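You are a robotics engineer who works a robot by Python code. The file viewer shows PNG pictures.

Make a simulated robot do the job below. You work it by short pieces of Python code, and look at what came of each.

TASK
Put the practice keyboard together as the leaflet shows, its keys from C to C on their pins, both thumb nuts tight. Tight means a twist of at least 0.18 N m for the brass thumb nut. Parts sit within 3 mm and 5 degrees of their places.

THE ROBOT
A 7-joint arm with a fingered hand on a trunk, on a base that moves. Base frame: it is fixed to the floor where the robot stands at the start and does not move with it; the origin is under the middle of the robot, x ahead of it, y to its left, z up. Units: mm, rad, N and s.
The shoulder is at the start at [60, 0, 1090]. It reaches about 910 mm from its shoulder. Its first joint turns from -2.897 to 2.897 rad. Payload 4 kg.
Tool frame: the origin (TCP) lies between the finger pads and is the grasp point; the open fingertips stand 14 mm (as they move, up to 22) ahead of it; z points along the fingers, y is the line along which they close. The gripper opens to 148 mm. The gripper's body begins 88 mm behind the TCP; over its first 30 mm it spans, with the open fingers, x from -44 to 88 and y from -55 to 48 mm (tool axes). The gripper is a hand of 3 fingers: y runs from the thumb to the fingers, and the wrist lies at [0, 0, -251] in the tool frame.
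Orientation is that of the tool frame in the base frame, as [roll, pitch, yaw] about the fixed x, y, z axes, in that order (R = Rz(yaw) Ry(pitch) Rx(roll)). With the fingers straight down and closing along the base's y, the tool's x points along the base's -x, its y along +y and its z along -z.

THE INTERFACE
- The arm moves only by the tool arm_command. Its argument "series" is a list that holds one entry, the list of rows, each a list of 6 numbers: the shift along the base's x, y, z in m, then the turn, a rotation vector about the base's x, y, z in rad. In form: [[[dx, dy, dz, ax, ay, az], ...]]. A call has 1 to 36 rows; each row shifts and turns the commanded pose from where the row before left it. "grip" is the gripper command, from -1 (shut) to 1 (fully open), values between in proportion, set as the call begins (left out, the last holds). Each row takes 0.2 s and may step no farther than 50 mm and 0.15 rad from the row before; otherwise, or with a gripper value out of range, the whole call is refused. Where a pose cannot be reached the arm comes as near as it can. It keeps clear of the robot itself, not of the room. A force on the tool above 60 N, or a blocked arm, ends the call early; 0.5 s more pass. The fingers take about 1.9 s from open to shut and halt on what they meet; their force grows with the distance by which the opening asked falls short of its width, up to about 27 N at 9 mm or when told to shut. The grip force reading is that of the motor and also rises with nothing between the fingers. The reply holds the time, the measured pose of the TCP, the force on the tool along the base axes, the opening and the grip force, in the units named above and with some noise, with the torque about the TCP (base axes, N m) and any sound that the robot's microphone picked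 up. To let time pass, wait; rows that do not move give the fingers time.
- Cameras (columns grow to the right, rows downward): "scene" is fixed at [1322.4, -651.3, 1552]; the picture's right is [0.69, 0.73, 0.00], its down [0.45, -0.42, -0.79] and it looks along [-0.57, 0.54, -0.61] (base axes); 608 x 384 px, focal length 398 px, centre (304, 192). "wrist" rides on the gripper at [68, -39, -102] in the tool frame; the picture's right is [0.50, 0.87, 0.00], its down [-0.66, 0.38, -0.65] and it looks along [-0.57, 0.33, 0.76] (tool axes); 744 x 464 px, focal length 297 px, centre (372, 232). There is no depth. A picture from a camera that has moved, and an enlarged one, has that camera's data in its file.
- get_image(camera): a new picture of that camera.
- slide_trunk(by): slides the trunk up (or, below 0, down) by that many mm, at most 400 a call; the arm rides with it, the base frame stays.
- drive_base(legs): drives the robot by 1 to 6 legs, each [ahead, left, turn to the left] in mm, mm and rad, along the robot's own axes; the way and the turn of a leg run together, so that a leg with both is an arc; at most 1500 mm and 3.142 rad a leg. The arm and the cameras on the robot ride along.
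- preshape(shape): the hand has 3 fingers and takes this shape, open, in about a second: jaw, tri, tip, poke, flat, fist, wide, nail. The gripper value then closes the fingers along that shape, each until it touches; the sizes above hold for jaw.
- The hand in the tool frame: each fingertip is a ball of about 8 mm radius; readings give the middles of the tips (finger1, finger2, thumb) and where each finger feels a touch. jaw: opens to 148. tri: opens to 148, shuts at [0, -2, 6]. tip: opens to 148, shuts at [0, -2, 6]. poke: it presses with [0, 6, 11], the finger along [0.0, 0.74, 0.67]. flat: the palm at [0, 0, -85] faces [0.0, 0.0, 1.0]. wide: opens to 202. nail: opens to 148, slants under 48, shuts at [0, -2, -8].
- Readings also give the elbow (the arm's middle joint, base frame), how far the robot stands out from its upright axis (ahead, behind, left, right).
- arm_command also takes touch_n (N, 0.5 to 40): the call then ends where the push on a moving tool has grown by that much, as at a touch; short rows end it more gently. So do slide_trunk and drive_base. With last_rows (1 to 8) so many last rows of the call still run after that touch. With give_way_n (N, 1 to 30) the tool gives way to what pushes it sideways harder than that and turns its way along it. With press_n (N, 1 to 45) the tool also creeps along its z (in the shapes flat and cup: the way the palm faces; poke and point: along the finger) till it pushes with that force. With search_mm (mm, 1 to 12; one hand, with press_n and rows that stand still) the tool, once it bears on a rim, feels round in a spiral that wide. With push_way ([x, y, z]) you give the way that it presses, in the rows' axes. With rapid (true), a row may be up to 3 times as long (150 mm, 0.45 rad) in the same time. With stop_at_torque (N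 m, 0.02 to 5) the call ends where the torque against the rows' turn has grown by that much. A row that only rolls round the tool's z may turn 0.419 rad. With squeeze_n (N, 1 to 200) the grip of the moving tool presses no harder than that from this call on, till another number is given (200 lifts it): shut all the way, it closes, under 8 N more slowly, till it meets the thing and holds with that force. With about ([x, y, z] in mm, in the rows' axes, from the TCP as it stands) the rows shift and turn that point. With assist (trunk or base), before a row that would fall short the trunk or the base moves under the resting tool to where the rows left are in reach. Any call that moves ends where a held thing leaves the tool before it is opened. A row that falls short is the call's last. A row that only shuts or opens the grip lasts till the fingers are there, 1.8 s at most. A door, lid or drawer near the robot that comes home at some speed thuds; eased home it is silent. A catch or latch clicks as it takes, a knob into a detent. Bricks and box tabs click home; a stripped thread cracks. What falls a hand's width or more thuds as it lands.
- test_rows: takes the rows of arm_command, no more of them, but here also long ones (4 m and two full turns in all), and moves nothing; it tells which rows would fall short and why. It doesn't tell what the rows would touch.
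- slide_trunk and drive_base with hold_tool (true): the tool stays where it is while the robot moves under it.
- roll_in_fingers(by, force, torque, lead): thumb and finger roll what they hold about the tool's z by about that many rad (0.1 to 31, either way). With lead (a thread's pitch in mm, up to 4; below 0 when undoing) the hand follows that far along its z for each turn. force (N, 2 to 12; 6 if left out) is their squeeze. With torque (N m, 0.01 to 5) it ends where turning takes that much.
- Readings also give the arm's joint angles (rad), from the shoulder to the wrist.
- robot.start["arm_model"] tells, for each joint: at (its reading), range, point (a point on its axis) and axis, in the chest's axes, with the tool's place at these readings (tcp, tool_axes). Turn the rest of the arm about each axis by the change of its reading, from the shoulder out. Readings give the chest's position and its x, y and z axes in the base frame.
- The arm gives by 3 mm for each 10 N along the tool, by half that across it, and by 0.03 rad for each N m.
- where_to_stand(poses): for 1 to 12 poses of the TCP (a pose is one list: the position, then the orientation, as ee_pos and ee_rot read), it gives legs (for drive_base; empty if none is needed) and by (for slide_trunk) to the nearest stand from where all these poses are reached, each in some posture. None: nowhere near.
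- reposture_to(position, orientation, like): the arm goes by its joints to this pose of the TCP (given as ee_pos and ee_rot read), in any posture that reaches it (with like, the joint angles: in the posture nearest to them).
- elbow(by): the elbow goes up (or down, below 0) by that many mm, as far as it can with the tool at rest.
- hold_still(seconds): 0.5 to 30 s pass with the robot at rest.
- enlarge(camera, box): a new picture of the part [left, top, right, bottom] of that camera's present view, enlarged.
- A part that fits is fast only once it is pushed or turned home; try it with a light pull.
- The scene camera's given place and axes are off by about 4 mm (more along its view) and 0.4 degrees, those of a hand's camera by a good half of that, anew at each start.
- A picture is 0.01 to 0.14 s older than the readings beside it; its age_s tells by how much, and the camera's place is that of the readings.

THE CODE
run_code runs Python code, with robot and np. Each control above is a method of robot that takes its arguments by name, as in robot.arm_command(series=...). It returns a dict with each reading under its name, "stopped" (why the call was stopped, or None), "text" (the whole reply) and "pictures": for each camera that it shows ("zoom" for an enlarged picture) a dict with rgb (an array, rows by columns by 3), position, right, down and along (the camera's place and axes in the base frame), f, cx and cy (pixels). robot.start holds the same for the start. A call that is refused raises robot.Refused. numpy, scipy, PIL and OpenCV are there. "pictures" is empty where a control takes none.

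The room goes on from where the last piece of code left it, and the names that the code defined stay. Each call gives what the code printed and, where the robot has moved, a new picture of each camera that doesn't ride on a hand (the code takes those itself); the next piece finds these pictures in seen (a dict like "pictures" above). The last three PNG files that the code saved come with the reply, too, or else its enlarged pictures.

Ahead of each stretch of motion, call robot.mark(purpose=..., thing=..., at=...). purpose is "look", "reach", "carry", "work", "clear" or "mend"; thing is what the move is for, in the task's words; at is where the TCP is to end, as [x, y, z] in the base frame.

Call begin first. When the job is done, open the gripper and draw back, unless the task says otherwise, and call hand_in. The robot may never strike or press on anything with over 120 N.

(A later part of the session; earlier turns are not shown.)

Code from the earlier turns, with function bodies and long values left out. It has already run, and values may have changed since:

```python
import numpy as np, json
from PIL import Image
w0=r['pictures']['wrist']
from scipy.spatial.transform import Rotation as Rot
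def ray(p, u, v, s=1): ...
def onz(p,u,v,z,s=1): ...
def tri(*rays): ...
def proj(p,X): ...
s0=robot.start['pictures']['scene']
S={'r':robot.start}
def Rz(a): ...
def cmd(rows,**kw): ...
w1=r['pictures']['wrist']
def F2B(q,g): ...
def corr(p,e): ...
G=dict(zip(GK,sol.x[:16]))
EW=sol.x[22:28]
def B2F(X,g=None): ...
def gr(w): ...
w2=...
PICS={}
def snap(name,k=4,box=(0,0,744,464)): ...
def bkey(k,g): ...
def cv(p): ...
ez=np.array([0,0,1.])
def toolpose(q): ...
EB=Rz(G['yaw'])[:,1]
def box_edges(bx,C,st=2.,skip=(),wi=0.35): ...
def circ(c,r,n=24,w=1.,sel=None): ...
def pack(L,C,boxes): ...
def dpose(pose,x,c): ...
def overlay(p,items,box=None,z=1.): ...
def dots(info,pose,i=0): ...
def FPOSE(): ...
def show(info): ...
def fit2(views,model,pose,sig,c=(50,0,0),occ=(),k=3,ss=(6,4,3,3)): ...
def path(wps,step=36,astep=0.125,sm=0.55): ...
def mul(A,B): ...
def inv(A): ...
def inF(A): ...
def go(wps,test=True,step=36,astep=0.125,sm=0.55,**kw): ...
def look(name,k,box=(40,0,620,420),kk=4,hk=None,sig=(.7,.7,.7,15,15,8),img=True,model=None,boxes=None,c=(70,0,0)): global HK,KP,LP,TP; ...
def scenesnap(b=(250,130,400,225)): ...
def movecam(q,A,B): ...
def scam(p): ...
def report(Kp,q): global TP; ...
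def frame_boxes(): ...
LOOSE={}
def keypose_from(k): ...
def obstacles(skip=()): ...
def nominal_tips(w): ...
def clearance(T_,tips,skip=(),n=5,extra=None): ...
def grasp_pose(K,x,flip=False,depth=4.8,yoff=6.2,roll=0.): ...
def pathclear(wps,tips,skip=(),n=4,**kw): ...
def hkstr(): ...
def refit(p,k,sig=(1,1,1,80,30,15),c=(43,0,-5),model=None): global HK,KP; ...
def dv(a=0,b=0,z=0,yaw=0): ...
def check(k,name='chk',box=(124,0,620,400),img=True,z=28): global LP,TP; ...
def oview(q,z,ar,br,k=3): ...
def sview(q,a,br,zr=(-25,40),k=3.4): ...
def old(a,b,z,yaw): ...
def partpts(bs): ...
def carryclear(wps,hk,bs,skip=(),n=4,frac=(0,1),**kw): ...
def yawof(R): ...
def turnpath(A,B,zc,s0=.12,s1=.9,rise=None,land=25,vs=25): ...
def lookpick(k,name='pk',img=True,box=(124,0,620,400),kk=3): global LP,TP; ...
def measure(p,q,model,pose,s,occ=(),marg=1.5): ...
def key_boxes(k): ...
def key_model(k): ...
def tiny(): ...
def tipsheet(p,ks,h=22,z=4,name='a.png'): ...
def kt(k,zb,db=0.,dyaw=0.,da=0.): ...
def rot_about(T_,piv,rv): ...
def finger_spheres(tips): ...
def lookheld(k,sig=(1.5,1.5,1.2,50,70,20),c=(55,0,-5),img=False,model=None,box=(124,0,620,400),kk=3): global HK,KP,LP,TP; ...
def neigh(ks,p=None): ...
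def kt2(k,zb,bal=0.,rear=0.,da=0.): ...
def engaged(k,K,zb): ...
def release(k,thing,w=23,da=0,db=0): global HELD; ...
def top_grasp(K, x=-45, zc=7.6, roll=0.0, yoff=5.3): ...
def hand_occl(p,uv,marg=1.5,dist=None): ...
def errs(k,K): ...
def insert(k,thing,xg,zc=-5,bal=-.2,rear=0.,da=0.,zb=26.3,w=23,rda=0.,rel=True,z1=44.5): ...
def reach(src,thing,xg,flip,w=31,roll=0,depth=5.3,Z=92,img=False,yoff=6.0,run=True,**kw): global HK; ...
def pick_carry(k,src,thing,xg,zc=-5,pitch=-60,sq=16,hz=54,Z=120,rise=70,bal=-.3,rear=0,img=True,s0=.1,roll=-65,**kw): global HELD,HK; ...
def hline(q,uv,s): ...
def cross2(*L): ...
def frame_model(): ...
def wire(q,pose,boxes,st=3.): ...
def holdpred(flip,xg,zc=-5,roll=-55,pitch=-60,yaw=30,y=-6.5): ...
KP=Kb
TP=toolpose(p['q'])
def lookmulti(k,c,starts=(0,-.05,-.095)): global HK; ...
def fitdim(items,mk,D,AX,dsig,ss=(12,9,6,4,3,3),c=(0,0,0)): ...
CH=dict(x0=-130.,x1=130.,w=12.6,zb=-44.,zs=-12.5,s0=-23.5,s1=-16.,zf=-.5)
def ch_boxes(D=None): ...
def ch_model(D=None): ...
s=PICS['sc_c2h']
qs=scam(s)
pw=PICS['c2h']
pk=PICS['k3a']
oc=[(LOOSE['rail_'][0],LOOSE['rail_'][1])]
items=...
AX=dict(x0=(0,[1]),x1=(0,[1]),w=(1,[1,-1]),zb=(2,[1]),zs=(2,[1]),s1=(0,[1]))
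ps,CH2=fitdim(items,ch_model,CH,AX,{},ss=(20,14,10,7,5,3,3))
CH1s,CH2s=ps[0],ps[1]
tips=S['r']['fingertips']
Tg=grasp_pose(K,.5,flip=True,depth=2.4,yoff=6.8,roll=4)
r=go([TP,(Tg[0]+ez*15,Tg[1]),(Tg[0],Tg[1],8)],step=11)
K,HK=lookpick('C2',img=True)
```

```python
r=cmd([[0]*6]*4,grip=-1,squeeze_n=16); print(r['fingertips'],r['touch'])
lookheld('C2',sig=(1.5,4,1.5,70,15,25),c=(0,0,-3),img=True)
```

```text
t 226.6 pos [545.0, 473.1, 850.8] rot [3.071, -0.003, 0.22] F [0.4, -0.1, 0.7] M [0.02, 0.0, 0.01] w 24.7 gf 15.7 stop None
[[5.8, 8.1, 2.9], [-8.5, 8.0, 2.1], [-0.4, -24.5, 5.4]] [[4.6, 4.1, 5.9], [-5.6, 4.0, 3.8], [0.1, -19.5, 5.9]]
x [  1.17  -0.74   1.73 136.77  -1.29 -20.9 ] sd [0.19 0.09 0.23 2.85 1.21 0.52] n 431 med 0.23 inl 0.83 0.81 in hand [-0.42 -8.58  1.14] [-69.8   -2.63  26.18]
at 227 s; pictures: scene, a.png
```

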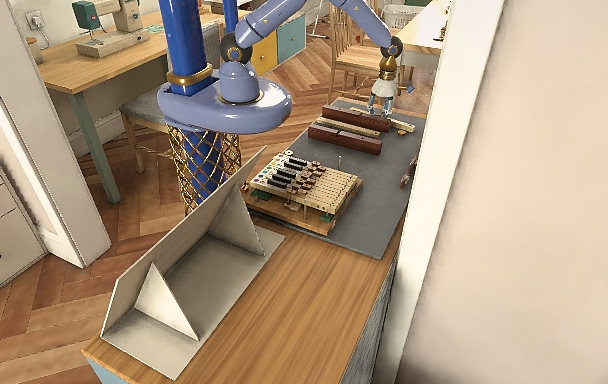

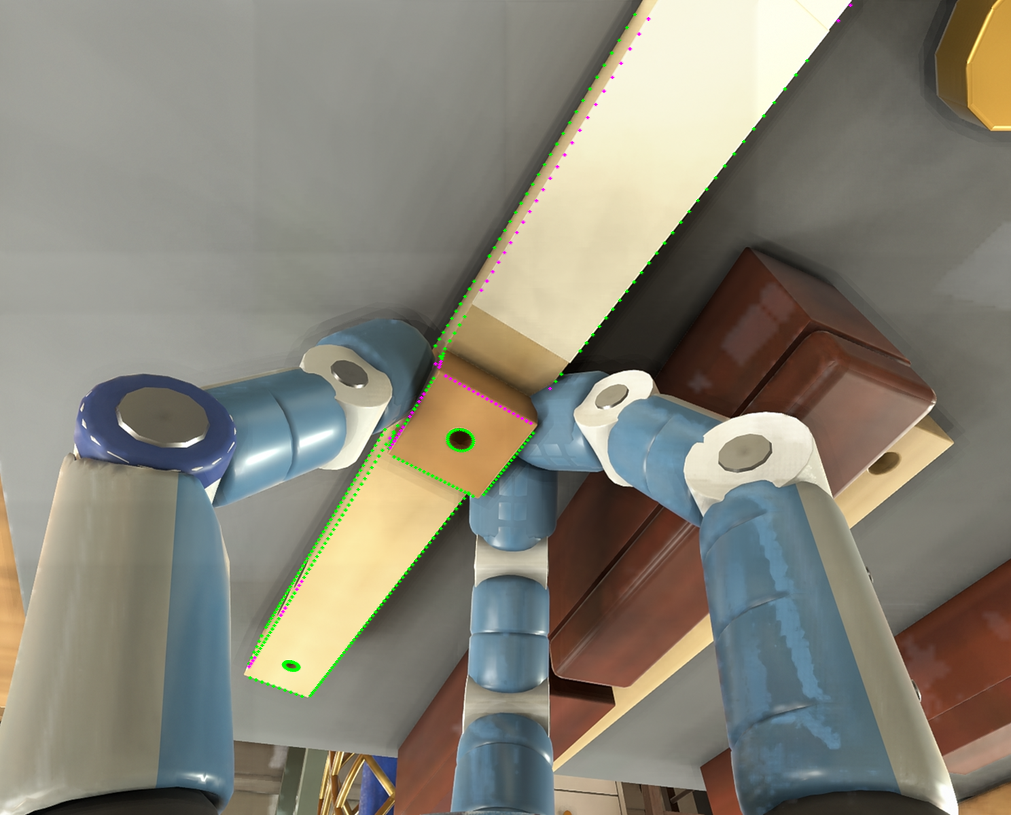

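```python
LOOSE.pop('C2'); HELD='C2'; LOOSE['ch2']=(CH2s,ch_boxes())
HK=mul(HK,rot_about((np.zeros(3),np.eye(3)),np.array([0,0,-3.]),[0,.025,0]))
Tg=kt2('C2',55,-.4,-.1); wps=turnpath(TP,Tg,128,s0=.08,s1=.9,land=18,rise=70)
print(yawof(TP[1]),yawof(Tg[1]),pathclear(wps,r['fingertips'],n=3),carryclear(wps,HK,key_boxes('C2'),n=5))
print(robot.test_rows(series=[path(wps,42,.145)[:36]])['text'],len(path(wps,42,.145)))
```

```text
-186.52022391582412 1.64941764407499 [('ch2/f1', 6.5), ('mat/th', 12.0), ('pin B/f1', 20.8)] [('stud', 13.7), ('pin C2', 26.2), ('pin B', 26.4), ('key A#', 29.9), ('key B', 30.7)]
every row is in reach
fingertips at the last pose, as now bent (base frame): [[679.0, -95.0, 919.0], [692.0, -90.0, 921.0], [695.0, -123.0, 919.0]] 28
at 227 s; pictures: scene
```

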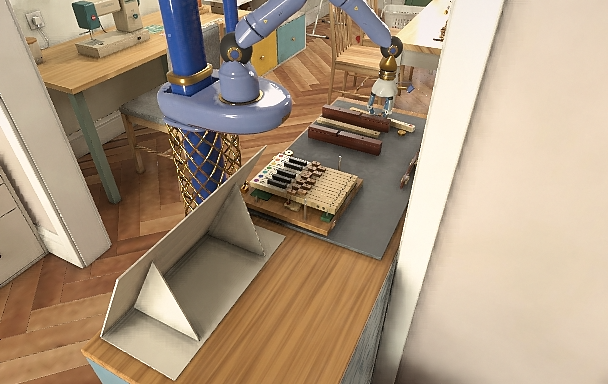

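```python
robot.mark(purpose='carry',thing='high C key',at=list(kt2('C2',30)[0]))
r=go(wps,step=42,astep=.145); print(r['fingertips'])
look('h','C2',sig=(1.5,1.5,1.5,30,35,30),c=(0,0,-3),box=(124,0,620,400)); print(hkstr())
```

```text
t 232.6 pos [686.3, -99.9, 921.8] rot [-3.07, 0.017, -2.785] F [-0.1, -0.1, -0.4] M [0.0, 0.01, -0.02] w 25.2 gf 15.8 stop None
   rows 28 joints [0.93, 0.763, 0.333, 1.403, -0.332, 0.967, -2.101]
[[5.1, 6.7, 3.0], [-9.0, 6.2, 2.4], [0.8, -26.1, 6.1]]
part  x [ -0.11  -1.62  -0.27 -18.64  32.96 -15.73] sd [0.15 0.04 0.17 2.17 0.91 0.34] n 432 med 0.44 inl 0.90 0.83
frame x [ 0.45  0.46  0.19 -0.01 -0.16  1.64] sd [0.29 0.32 0.34 1.55 1.6  1.15] n 105 med 0.56 inl 0.83 0.44
bal [-0.62  0.2  51.66] rear [-0.72 -1.84 47.61] front b,z [ 2.52 56.23] rot [-19.9   35.26 -17.68]
in hand [ -0.43 -10.13   1.53] [-51.72  56.08  39.66]
at 233 s; pictures: scene, a.png
```

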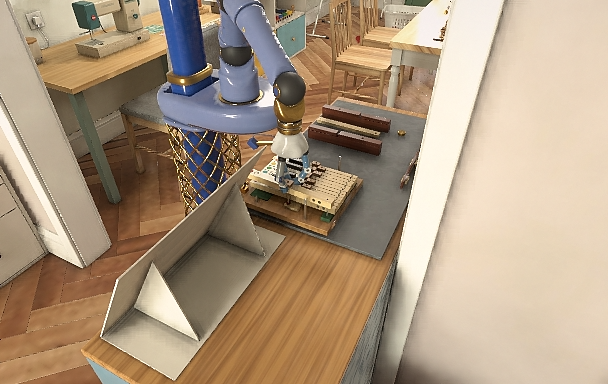

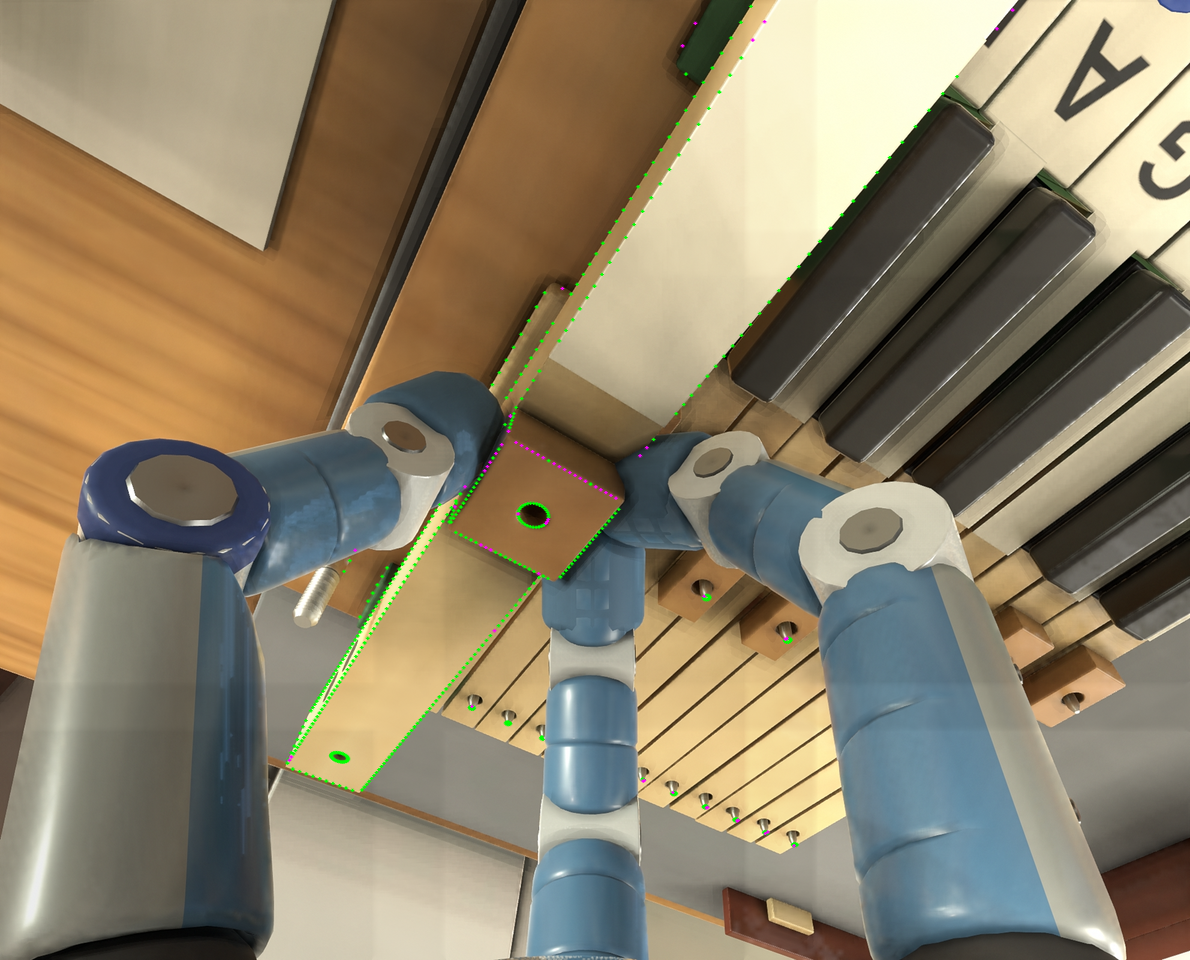

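```python
def kt3(k,zb,bal,rear,pitch,da=0.):
    T_=kt2(k,zb,bal,rear,da); return rot_about(T_,F2B([da,bkey(k,G)+bal,zb],G),EB*pitch)
r=go([TP,kt3('C2',47,-.3,-.2,.04),kt3('C2',43.8,-.3,-.2,.04)],step=5,astep=.04)
look('h','C2',sig=(.7,.7,.7,15,20,15),c=(0,0,-3),box=(124,0,620,400),img=False); print(hkstr()); tiny()
b,rr,rot=errs('C2',KP)
if max(np.hypot(b[0],b[1]+.3),np.hypot(rr[0],rr[1]+.2))<1.6:
    r=go([TP,kt3('C2',42.3,-.3,-.2,.04),kt3('C2',31.2,-.3,-.2,.04)],step=5,touch_n=5); print(r['fingertips'],r['touch'])
    look('h','C2',sig=(.7,.7,.7,15,25,15),c=(0,0,-3),box=(124,0,620,400),img=True); print(hkstr())
    print([clearance(TP,nominal_tips(w),n=3) for w in (34,38,42)])
```

```text
t 233.4 pos [687.9, -99.6, 914.6] rot [-3.091, 0.013, -2.767] F [-0.8, -0.1, 0.0] M [-0.04, 0.02, -0.03] w 25.2 gf 16.4 stop None
   rows 3 joints [0.937, 0.787, 0.342, 1.379, -0.325, 0.986, -2.128]
part  x [-0.05 -0.02  0.05 -0.24  0.96 -0.23] sd [0.15 0.05 0.16 2.1  0.89 0.34] n 431 med 0.46 inl 0.90 0.84
frame x [0.36 0.13 0.54 0.49 0.23 0.14] sd [0.28 0.33 0.34 1.49 1.56 1.21] n 105 med 0.59 inl 0.86 0.43
bal [-0.15  0.57 45.6 ] rear [-0.24  0.35 40.55] front b,z [ 0.81 51.3 ] rot [ 2.06 43.83 -2.1 ]
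in hand [ -0.38 -10.15   1.48] [-51.49  57.06  39.85]
t 234.8 pos [687.4, -101.8, 909.7] rot [-3.086, 0.022, -2.76] F [0.5, 0.0, 0.7] M [-0.03, 0.0, 0.02] w 25.9 gf 15.9 stop stopped in row 4: the force on the tool changed by as much as was asked; the commanded pose now lies on the row's line, as far along as the tool got
   rows 5 joints [0.946, 0.789, 0.344, 1.393, -0.326, 0.96, -2.135]
[[5.1, 6.7, 3.0], [-9.0, 6.2, 2.4], [0.8, -26.1, 6.1]] [[5.3, 2.2, 5.8], [-8.6, 0.7, 6.3], [-0.2, -20.8, 5.8]]
part  x [ 0.18 -0.13  0.3   1.21  2.86 -5.67] sd [0.14 0.04 0.16 2.07 0.86 0.34] n 436 med 0.43 inl 0.90 0.84
frame x [ 0.29  0.43  0.79  0.61 -0.66  0.34] sd [0.28 0.31 0.35 1.49 1.55 1.2 ] n 105 med 0.58 inl 0.78 0.43
bal [-0.45 -2.36 41.72] rear [-0.52 -2.27 37.59] front b,z [-2.45 46.4 ] rot [-3.45 35.76  0.45]
in hand [ -0.58 -10.3    1.2 ] [-52.6   60.04  45.49]
[[('key A#/f1', 7.2), ('pin A#/f2', 7.8), ('key A#/f2', 9.6)], [('key A#/f1', 6.4), ('pin A#/f2', 6.9), ('key A#/f2', 9.3)], [('key A#/f1', 5.9), ('pin A#/f2', 6.3), ('key A#/f2', 9.2)]]
at 235 s; pictures: scene, t.png, a.png
```

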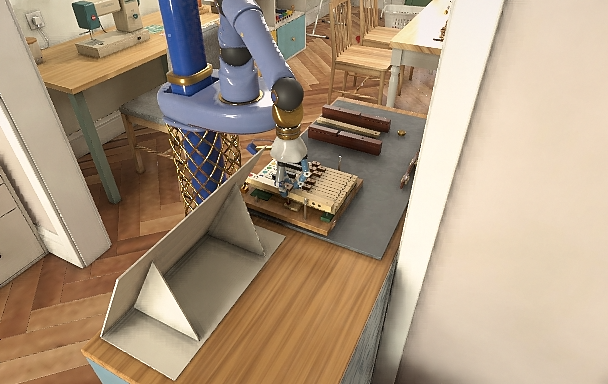

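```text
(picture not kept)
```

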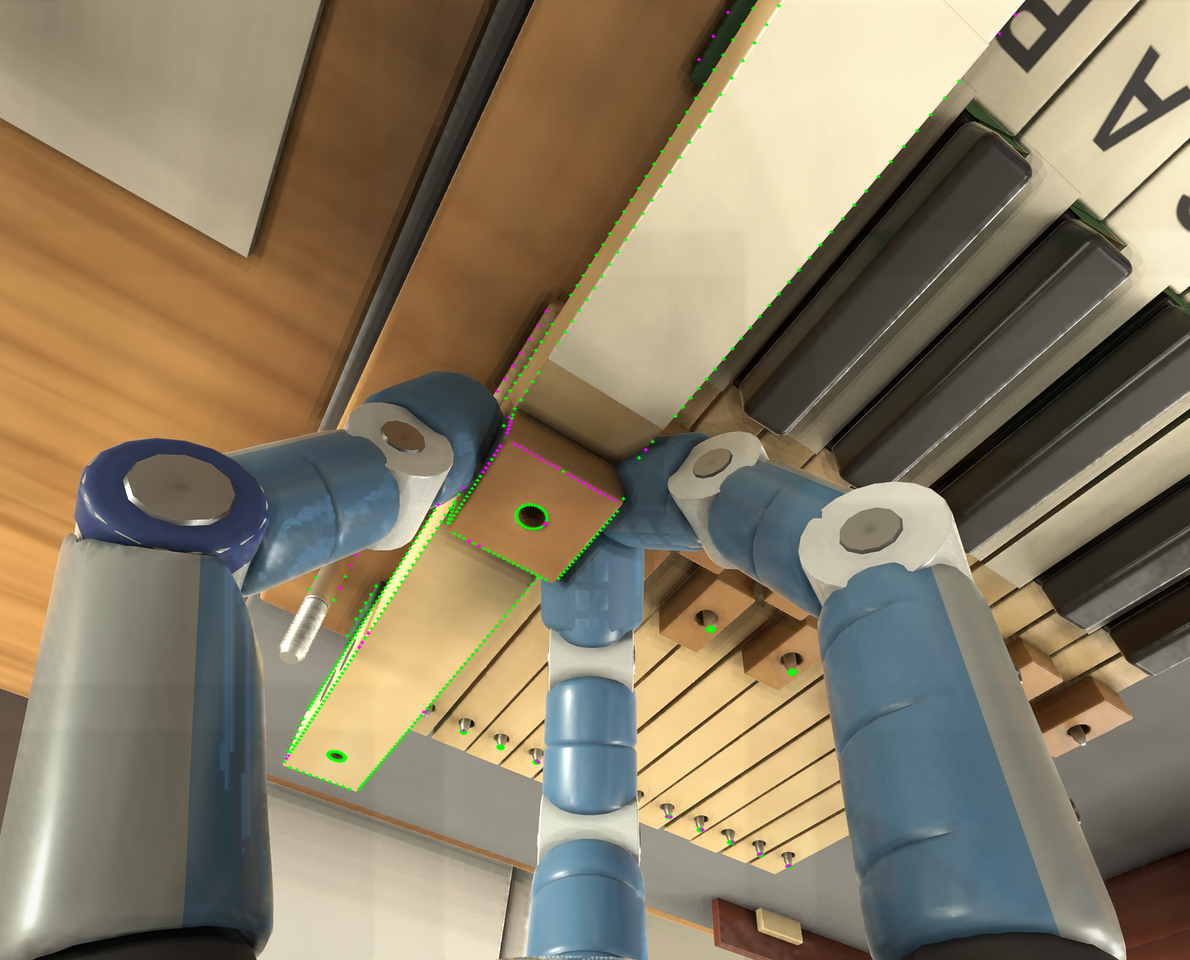

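```python
robot.mark(purpose='mend',thing='high C key',at=list(kt2('C2',31)[0]))
r=cmd([dv(.3,1.8,.6)])
look('h','C2',sig=(.7,.7,.7,15,20,15),c=(0,0,-3),box=(124,0,620,400),img=False); print(hkstr()); tiny()
```

```text
t 235.2 pos [686.2, -100.0, 910.7] rot [-3.087, 0.023, -2.761] F [0.1, 0.3, 0.4] M [0.0, 0.01, 0.03] w 25.9 gf 15.7 stop None
part  x [-0.05  0.02 -0.04  1.48  0.08  0.2 ] sd [0.14 0.04 0.16 2.07 0.87 0.34] n 432 med 0.42 inl 0.90 0.84
frame x [-0.15  1.49  0.09  0.47  1.25  2.02] sd [0.27 0.33 0.33 1.52 1.55 1.25] n 103 med 0.72 inl 0.80 0.43
bal [-0.49  0.54 41.77] rear [-0.53  0.48 37.54] front b,z [ 0.6  46.55] rot [-0.43 36.62 -0.71]
in hand [ -0.52 -10.28   1.23] [-54.08  60.08  45.33]
at 235 s; pictures: scene, t.png
```

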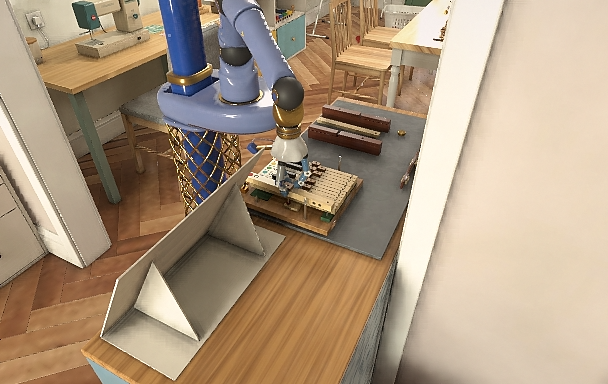

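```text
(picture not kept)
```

```python
robot.mark(purpose='carry',thing='high C key',at=list(kt2('C2',31)[0]))
r=cmd([dv(.2,0,-2.5),dv(0,0,-4),dv(0,0,-4)],touch_n=5); print(r['fingertips'],r['touch'])
look('h','C2',sig=(.7,.7,.7,15,25,15),c=(0,0,-3),box=(124,0,620,400),img=False); print(hkstr()); tiny()
print([clearance(TP,nominal_tips(w),n=3) for w in (34,38,42)])
```

```text
t 236.1 pos [686.9, -101.2, 903.0] rot [-3.087, 0.025, -2.761] F [-0.7, -0.1, 3.8] M [0.02, 0.03, 0.03] w 26.0 gf 15.7 stop None
[[5.1, 6.7, 3.0], [-9.0, 6.2, 2.4], [0.8, -26.1, 6.1]] [[5.0, 4.0, 7.3], [-9.2, 0.4, 5.8], [-0.2, -20.7, 6.4]]
part  x [ 0.11 -0.04  0.04  1.1   4.95 -2.46] sd [0.14 0.04 0.15 2.07 0.85 0.33] n 432 med 0.38 inl 0.91 0.84
frame x [-1.02  0.03 -0.26  0.67  0.97  0.14] sd [0.28 0.28 0.33 1.36 1.47 1.21] n 112 med 0.50 inl 0.78 0.41
bal [ 0.61 -0.35 33.5 ] rear [ 0.55 -0.61 28.97] front b,z [-0.05 38.63] rot [ 0.08 39.33 -2.51]
in hand [ -0.64 -10.33   1.2 ] [-55.22  65.07  47.69]
[[('key A#/f1', 0.2), ('pin A#/f2', 0.6), ('key A#/f2', 1.2)], [('key A#/f1', -1.2), ('pin A#/f2', -0.6), ('key A#/f2', 1.0)], [('key A#/f1', -2.3), ('pin A#/f2', -1.4), ('key A#/f2', 0.8)]]
at 236 s; pictures: scene, t.png
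```

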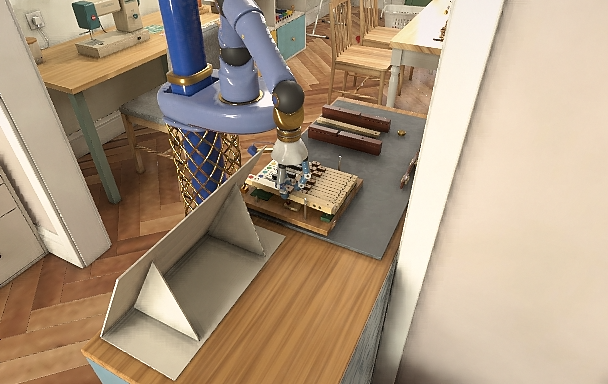

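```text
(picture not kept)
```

```python
robot.mark(purpose='clear',thing='high C key',at=list(TP[0]+ez*26))
r=cmd([dv(0,-1.5,0),dv(0,-2.5,2),dv(0,0,6),dv(0,0,9),dv(0,0,9)],grip=gr(39)); HELD=None
check('C2')
```

```text
t 237.6 pos [687.8, -103.2, 925.3] rot [-3.087, 0.022, -2.762] F [-0.2, 0.4, 0.3] M [0.01, 0.0, -0.03] w 38.9 gf 0.0 stop None
frame x [-0.5   0.84  0.26  0.44  0.98  1.3 ] sd [0.19 0.23 0.3  1.25 1.26 0.82] n 187 med 0.61 inl 0.80
key x [-0.11  0.34  0.73  1.1   5.04  1.21] sd [0.44 0.1  0.6  3.03 3.56 0.58] n 307 med 0.38 inl 0.85 0.74
C2 bal [-0.2   0.3  10.99] rear [-0.2   0.44 10.41] front b,z [ 0.14 11.64] rot [1.1  5.04 1.21]
at 238 s; pictures: scene, a.png
```

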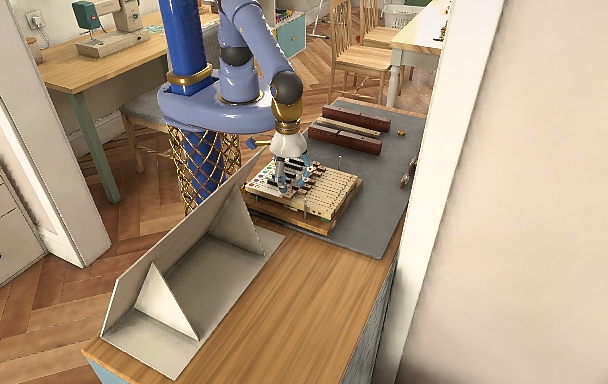

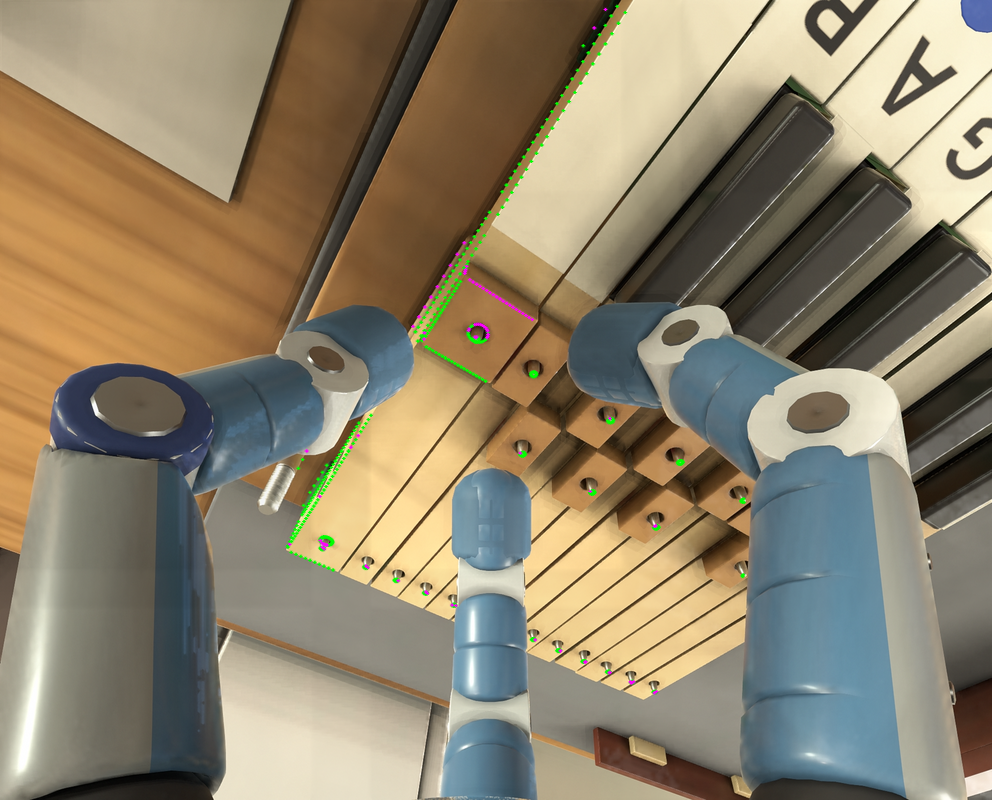

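```python
s=scenesnap((225,130,375,245)); PICS['sc_keys']=s; Image.fromarray(overlay(s,[],None,1.6)).save('b.png'); print(s['rgb'].shape)
p=snap('lf',2); Image.fromarray(overlay(p,[],None,.8)).save('a.png')
for k in PICS:
    pp=PICS[k]
    try: print(k,B2F(pp['position']),Rz(G['yaw']).T@np.array(pp['along']),pp['rgb'].shape)
    except Exception as e: print(k,e)
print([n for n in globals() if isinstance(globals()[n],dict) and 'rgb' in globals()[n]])
```

```text
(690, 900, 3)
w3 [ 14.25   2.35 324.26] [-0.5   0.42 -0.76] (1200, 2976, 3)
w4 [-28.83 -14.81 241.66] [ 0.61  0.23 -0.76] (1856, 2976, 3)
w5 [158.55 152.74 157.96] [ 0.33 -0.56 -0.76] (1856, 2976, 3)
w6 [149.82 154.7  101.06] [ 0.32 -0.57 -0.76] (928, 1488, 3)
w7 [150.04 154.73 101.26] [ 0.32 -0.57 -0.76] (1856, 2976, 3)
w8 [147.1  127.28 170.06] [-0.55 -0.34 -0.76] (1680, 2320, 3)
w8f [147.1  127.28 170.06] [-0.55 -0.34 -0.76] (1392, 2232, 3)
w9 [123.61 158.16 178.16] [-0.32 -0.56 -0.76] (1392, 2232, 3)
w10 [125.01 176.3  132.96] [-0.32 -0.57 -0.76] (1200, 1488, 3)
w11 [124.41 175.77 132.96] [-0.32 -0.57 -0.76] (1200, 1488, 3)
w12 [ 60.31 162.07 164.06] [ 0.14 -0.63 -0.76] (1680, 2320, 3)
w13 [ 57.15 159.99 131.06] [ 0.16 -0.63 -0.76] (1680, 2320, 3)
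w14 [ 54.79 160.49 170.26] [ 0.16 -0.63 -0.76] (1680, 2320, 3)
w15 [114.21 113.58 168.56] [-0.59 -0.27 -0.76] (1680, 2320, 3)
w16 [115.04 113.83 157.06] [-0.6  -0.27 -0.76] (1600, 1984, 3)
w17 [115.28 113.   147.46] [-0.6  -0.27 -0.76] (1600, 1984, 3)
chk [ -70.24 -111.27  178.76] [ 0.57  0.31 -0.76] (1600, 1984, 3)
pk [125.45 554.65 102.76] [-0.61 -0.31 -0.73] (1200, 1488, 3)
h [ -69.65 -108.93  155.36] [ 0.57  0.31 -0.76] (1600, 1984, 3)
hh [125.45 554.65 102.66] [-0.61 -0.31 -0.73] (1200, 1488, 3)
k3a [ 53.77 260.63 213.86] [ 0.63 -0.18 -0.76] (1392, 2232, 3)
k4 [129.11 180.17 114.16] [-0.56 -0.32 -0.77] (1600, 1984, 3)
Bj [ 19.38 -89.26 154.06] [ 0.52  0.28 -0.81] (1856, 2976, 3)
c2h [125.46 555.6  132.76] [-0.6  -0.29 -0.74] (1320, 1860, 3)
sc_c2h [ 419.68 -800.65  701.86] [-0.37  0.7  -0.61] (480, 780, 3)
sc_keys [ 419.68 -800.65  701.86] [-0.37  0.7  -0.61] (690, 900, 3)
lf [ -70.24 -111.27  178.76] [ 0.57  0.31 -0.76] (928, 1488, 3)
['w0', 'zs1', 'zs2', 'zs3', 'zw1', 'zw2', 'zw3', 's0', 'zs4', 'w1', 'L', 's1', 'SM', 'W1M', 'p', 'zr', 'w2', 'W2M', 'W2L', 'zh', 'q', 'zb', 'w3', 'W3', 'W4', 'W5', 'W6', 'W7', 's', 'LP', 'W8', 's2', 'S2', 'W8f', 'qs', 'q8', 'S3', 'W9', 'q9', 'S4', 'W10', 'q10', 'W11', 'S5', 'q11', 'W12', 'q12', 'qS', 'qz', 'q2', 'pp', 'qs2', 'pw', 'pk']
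at 238 s; pictures: b.png, a.png
```

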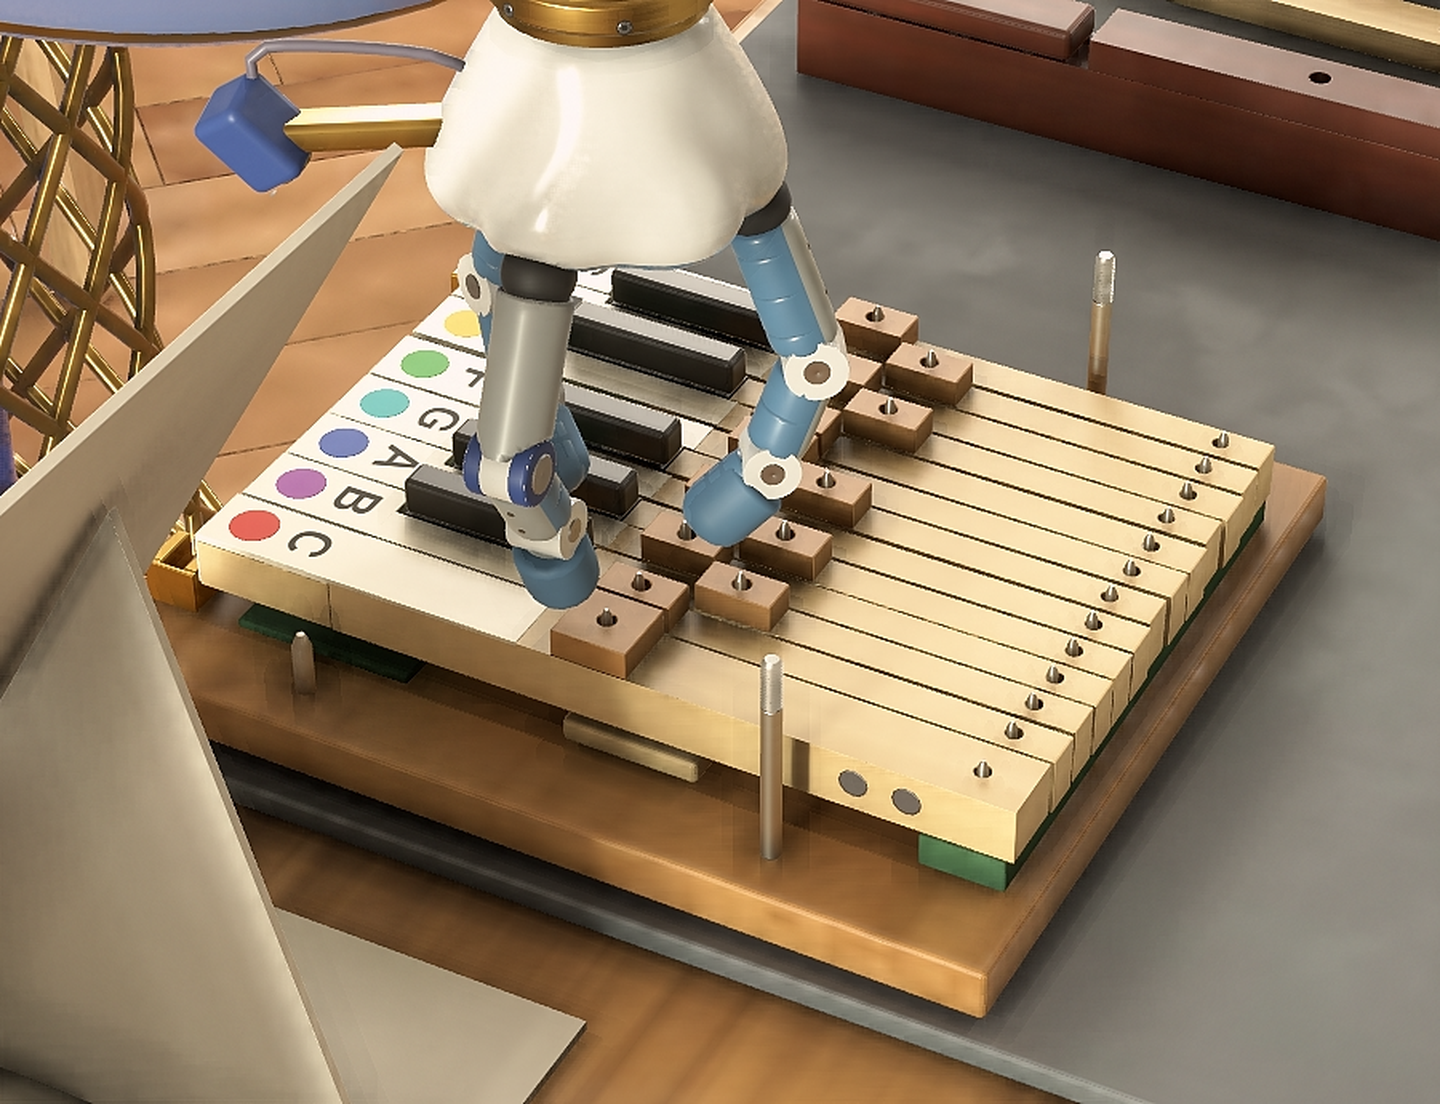

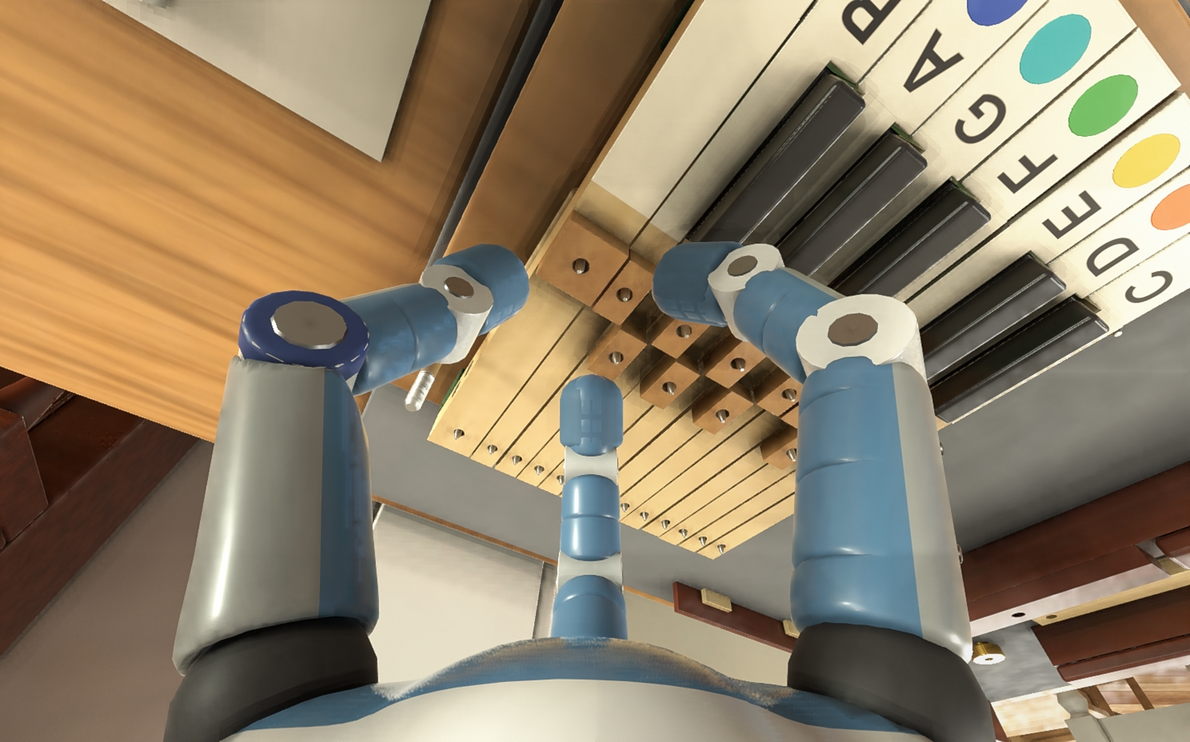

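```python
for n in ['w0','w1','w2','W2L','W1M','W2M']:
    pp=globals()[n]; print(n,B2F(pp['position']),Rz(G['yaw']).T@np.array(pp['along']),pp['rgb'].shape)
Image.fromarray(np.hstack([overlay(w1,[],None,1),overlay(w2,[],None,1)])).save('a.png')
Image.fromarray(overlay(w0,[],None,1)).save('b.png')
```

```text
w0 [-299.3   198.66  367.66] [ 0.64  0.12 -0.76] (464, 744, 3)
w1 [-396.97 -154.3   347.36] [ 0.76 -0.46 -0.46] (464, 744, 3)
w2 [-191.91  -31.39  323.76] [-0.33  0.56 -0.76] (464, 744, 3)
W2L [-191.91  -31.39  323.76] [-0.33  0.56 -0.76] (928, 1488, 3)
W1M [-396.97 -154.3   347.36] [ 0.76 -0.46 -0.46] (1200, 1488, 3)
W2M [-191.91  -31.39  323.76] [-0.33  0.56 -0.76] (928, 1488, 3)
at 238 s; pictures: a.png, b.png
```

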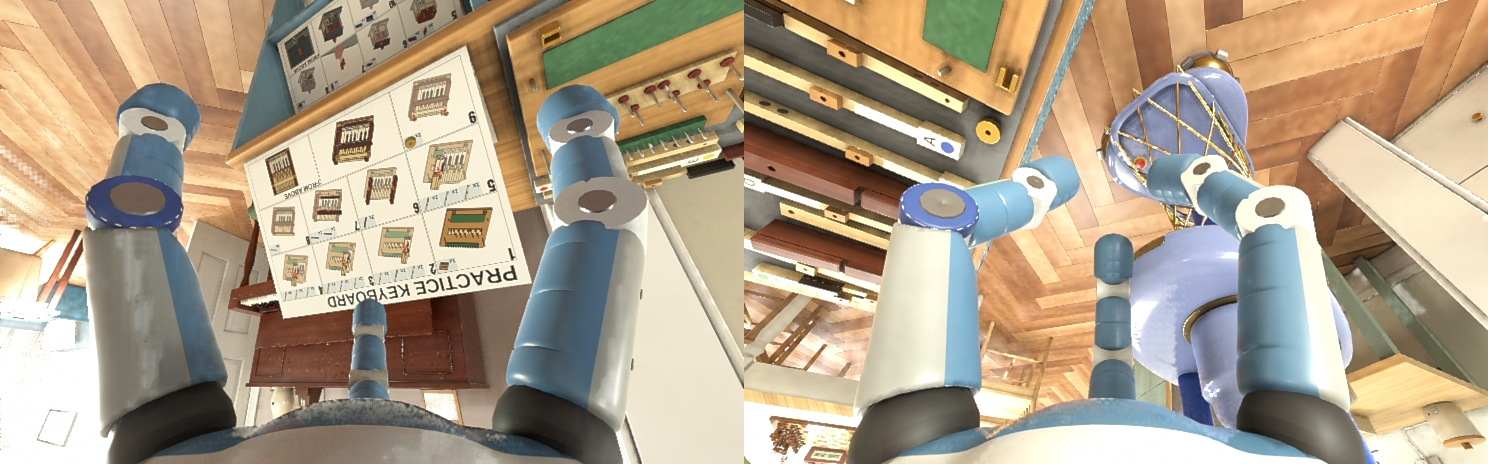

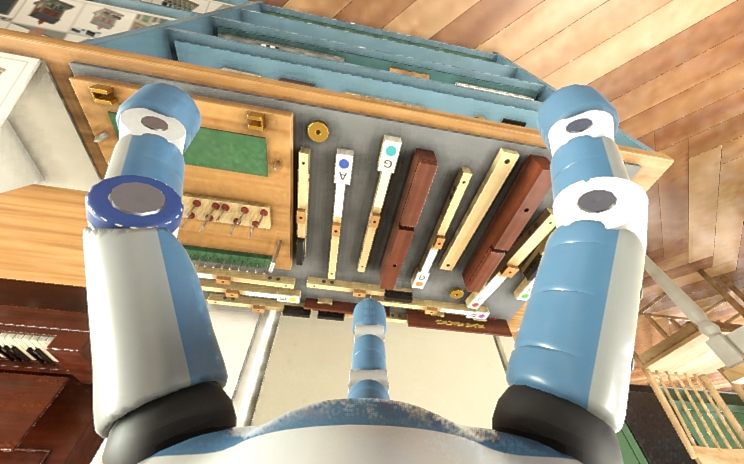

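```python
s=PICS['sc_keys']; qs=scam(s); q1=corr(w1,EW)
X,e=tri(ray(q1,531,283),ray(qs,397/1.6,146/1.6)); print('top near',B2F(X),e)
print('bottom near',B2F(onz(q1,466,45,G['z']-21)),'bottom far',B2F(onz(q1,244,162,G['z']-21)))
print('base corner',B2F(onz(qs,585/1.6,1021/1.6,G['z']-21.5)))
X2,e=tri(ray(q1,282,318),ray(scam(s0) if False else scam(robot.get_image(camera='scene')['pictures']['scene']),117,281)); print('top far',B2F(X2),e)
```

```text
top near [  -2.1  -167.68  236.29] [0.3, 0.3]
bottom near [-155.36 -167.56  -21.  ] bottom far [-153.61 -580.89  -21.  ]
base corner [  41.2  -170.11  -21.5 ]
top far [   2.37 -589.88  235.13] [1.7, 1.7]
at 238 s; pictures: none, as the robot has not moved
```

```python
LOOSE['leaflet']=(FPOSE(),[(-158+.595*(z+21)-3,-155+.595*(z+41)+3,-592,-166.5,z,z+20) for z in range(-21,236,20)]+[(-155,45,-592,-169,-25,-17),(-120,45,-592,-215,-21,160)])
Tg=grasp_pose(LOOSE['ch1'][0],6,flip=True,depth=6.5,yoff=8,roll=-3.4); print(B2F(Tg[0]),yawof(Tg[1]),Rz(G['yaw']).T@Tg[1][:,2])
wps=turnpath(TP,Tg,104,rise=14,land=36,s0=.13,s1=.87)
print(pathclear(wps,nominal_tips(47),n=5))
robot.mark(purpose='reach',thing='cheek',at=list(Tg[0]))
r=go(wps,grip=gr(47),step=44,astep=.14); print(r['fingertips'],r.get('touch'))
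def lookpart(model,pose,sig=(1.5,1.5,1.2,5,5,8),c=(0,0,0),box=(124,0,620,400),kk=3,img=True,name='pk',occ=()):
    global TP,LP,HK,KP
    p=snap(name,kk,box); LP=p; q=corr(p,EW); p['q']=q; TP=toolpose(q)
    KP,ik=fit2([(p,q)],model,pose if pose is not None else mul(TP,HK),sig,c=c,occ=occ); HK=mul(inv(TP),KP); print(show(ik),round(ik['sc'],2),hkstr())
    if img: Image.fromarray(overlay(p,dots(ik,KP),None,.6*4/kk*.85)).save('a.png')
    else: tiny()
lookpart(ch_model(),LOOSE['ch1'][0])
```

```text
[  1.87 316.37  22.18] 0.49488339896143185 [ 0.   -0.06 -1.  ]
[('ch1/th', 2.9), ('ch1/f2', 3.3), ('ch1/f1', 3.7), ('key A#/f1', 22.8), ('pin A#/f2', 23.0)]
t 240.8 pos [564.1, 266.9, 873.7] rot [-3.087, -0.006, -2.799] F [-0.4, 0.1, 0.5] M [-0.01, -0.01, 0.0] w 46.1 gf 0.1 stop None
   rows 14 joints [0.258, 0.564, 0.384, 1.976, -0.408, 0.688, -1.182]
[[27.3, 15.5, 6.3], [-27.3, 16.2, 5.7], [0.0, -31.7, 5.9]] None
x [ 0.24 -0.32 -1.81  6.68  2.26  0.18] sd [0.23 0.08 0.28 1.77 2.26 0.64] n 287 med 0.44 inl 0.90 0.79 in hand [ 8.08 -7.36  0.4 ] [-60.28  -3.35   0.46]
at 241 s; pictures: scene, a.png
```

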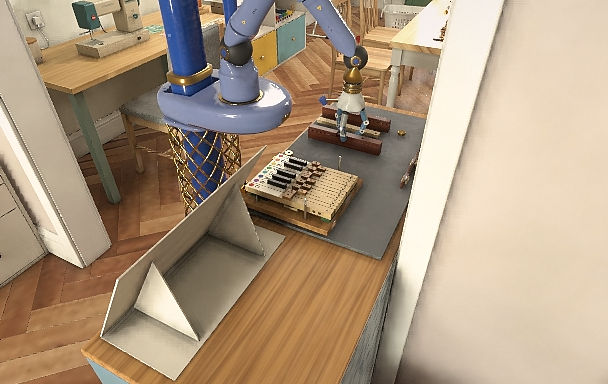

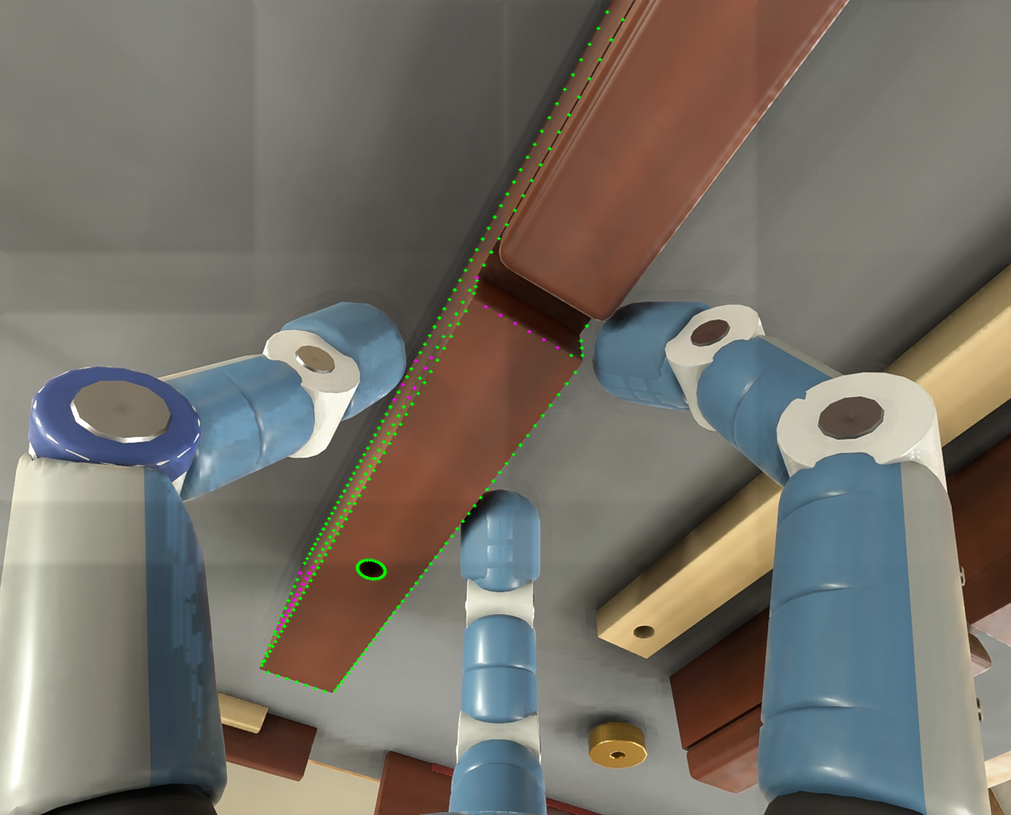

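```python
r=cmd([[0]*6]*4,grip=-1,squeeze_n=19); print(r['fingertips'],r['touch'])
lookpart(ch_model(),None,sig=(1.5,3,1.2,40,10,25),c=(8,0,-5),img=True)
def chtarget(sgn,zb,db=0.,dyaw=0.,da=0.,pitch=0.):
    K=mul(FPOSE(),(np.array([da,sgn*G['bs']+db,zb+44.]),np.eye(3))); piv=F2B([65+da,sgn*G['bs']+db,zb],G)
    K=rot_about(K,piv,ez*dyaw+EB*pitch); return mul(K,inv(HK))
def cherr(sgn,K=None):
    O,R=mul(inv(FPOSE()),K or KP); b=sgn*G['bs']
    st=O+R@[65,0,-44]-[65,b,0]; dw=O+R@[-85,0,-44]-[-85,b,0]; fr=O+R@[-130,0,-44]-[-130,b,0]; re=O+R@[130,0,-44]-[130,b,0]
    print('stud',st,'dowel',dw,'front',fr[1:],'rear',re[1:],'rot',Rot.from_matrix(R).as_rotvec()*1000); return st,dw,Rot.from_matrix(R).as_rotvec()*1000
```

```text
t 243.2 pos [563.8, 266.4, 872.9] rot [-3.087, -0.006, -2.799] F [-0.5, -0.5, 0.5] M [-0.01, 0.0, -0.01] w 23.1 gf 18.8 stop None
[[8.1, 6.4, 2.8], [-3.9, 7.9, 5.0], [-0.9, -28.0, 6.2]] [None, [-1.4, 4.2, 6.0], [-0.6, -23.0, 5.4]]
x [-0.6  -3.28  0.8  24.54 -0.61 39.53] sd [0.27 0.07 0.32 1.86 2.72 0.59] n 257 med 0.40 inl 0.83 0.84 in hand [  8.67 -11.13  -0.16] [-84.75  -5.16 -39.08]
at 243 s; pictures: scene, a.png
```

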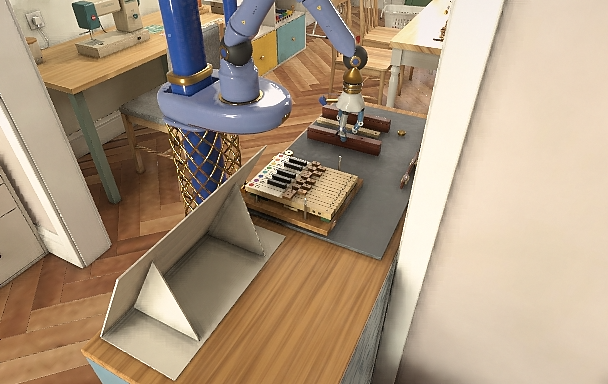

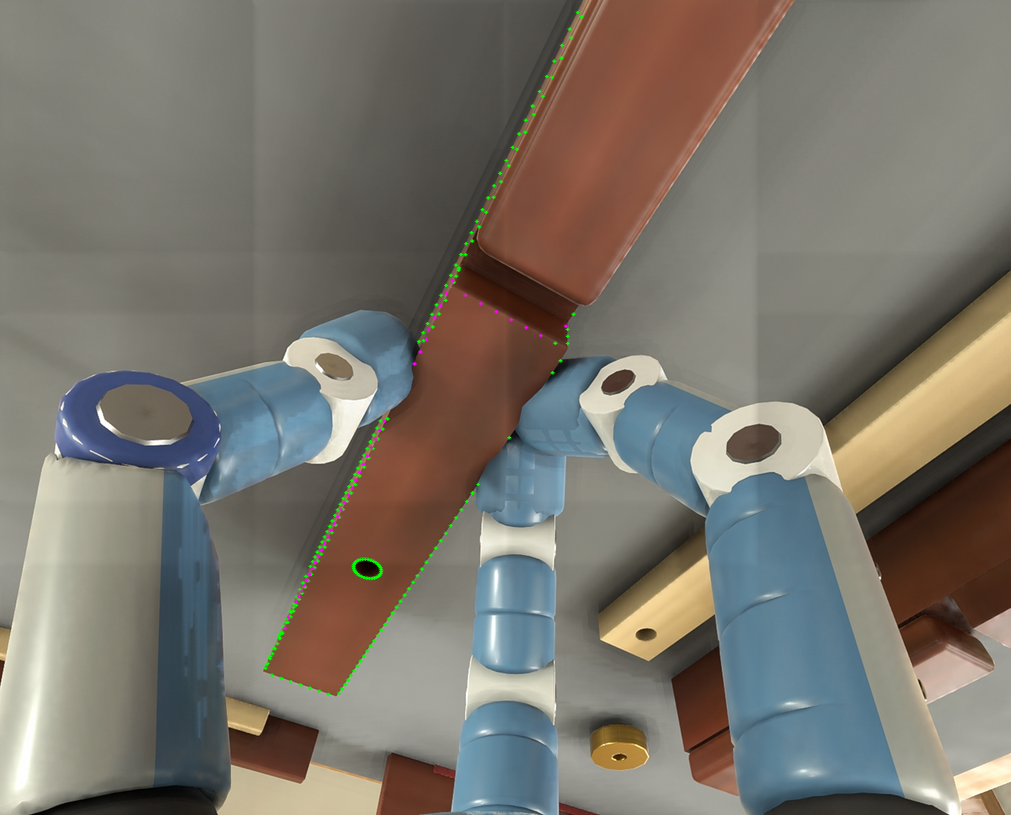

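```python
LOOSE.pop('ch1'); HELD='ch1'
HK=mul(HK,rot_about((np.zeros(3),np.eye(3)),np.array([8,0,-5.]),[-.012,-.04,0]))
def bodyclear(T_,names_=('leaflet',)):
    sp=np.array([[72,-41,-108,21],[0,-45,-88,15],[40,24,-88,15],[-40,24,-88,15],[0,0,-115,47],[0,0,-160,42],[0,0,-200,42],[0,0,-251,55]]); X=T_[0]+sp[:,:3]@T_[1].T; out=np.full(len(sp),1e9)
    for name,(O,R),b in obstacles():
        if name in names_:
            Y=(X-O)@R; out=np.minimum(out,np.linalg.norm(np.maximum(np.maximum(np.array(b[0::2])-Y,Y-np.array(b[1::2])),0),axis=1)-sp[:,3])
    return out
for zb in (80,50,30,7):
    T_=chtarget(-1,zb); print(zb,B2F(T_[0]),yawof(T_[1]),bodyclear(T_),clearance(T_,r['fingertips'],n=3))
Tg=chtarget(-1,78); wps=turnpath(TP,Tg,140,s0=.1,s1=.93,land=0,rise=75)
print(carryclear(wps,HK,ch_boxes(),n=4),robot.test_rows(series=[path(wps,36,.14)])['text'])
```

```text
80 [  9.25 -97.76 122.95] -2.2355600256040797 [ 30.35  17.    85.6   95.87  31.    50.37  76.77 105.8 ] [('leaflet/th', 21.9), ('stud/f2', 63.7), ('pin C2/f2', 68.8)]
50 [  9.25 -97.76  92.95] -2.2355600256040797 [ 21.83  24.78  85.6  102.93  31.84  40.65  58.08  81.8 ] [('leaflet/th', 32.6), ('pin C2/f2', 39.5), ('key C2/f2', 42.1)]
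30 [  9.25 -97.76  72.95] -2.2355600256040797 [ 18.63  32.15  85.87 108.58  34.5   39.57  49.03  67.29] [('pin C2/f2', 20.9), ('key C2/f2', 22.2), ('key B/f2', 28.4)]
7 [  9.25 -97.76  49.95] -2.2355600256040797 [ 17.82  41.97  87.43 116.08  39.19  40.14  43.37  52.79] [('key C2/f2', -0.7), ('pin C2/f1', 1.2), ('key B/f2', 13.5)]
[('stud', 15.5), ('pin C2', 41.2), ('key C2', 45.4), ('pin B', 47.0)] every row is in reach
fingertips at the last pose, as now bent (base frame): [[693.0, -117.0, 968.0], [703.0, -113.0, 965.0], [711.0, -148.0, 967.0]]
at 243 s; pictures: scene
```

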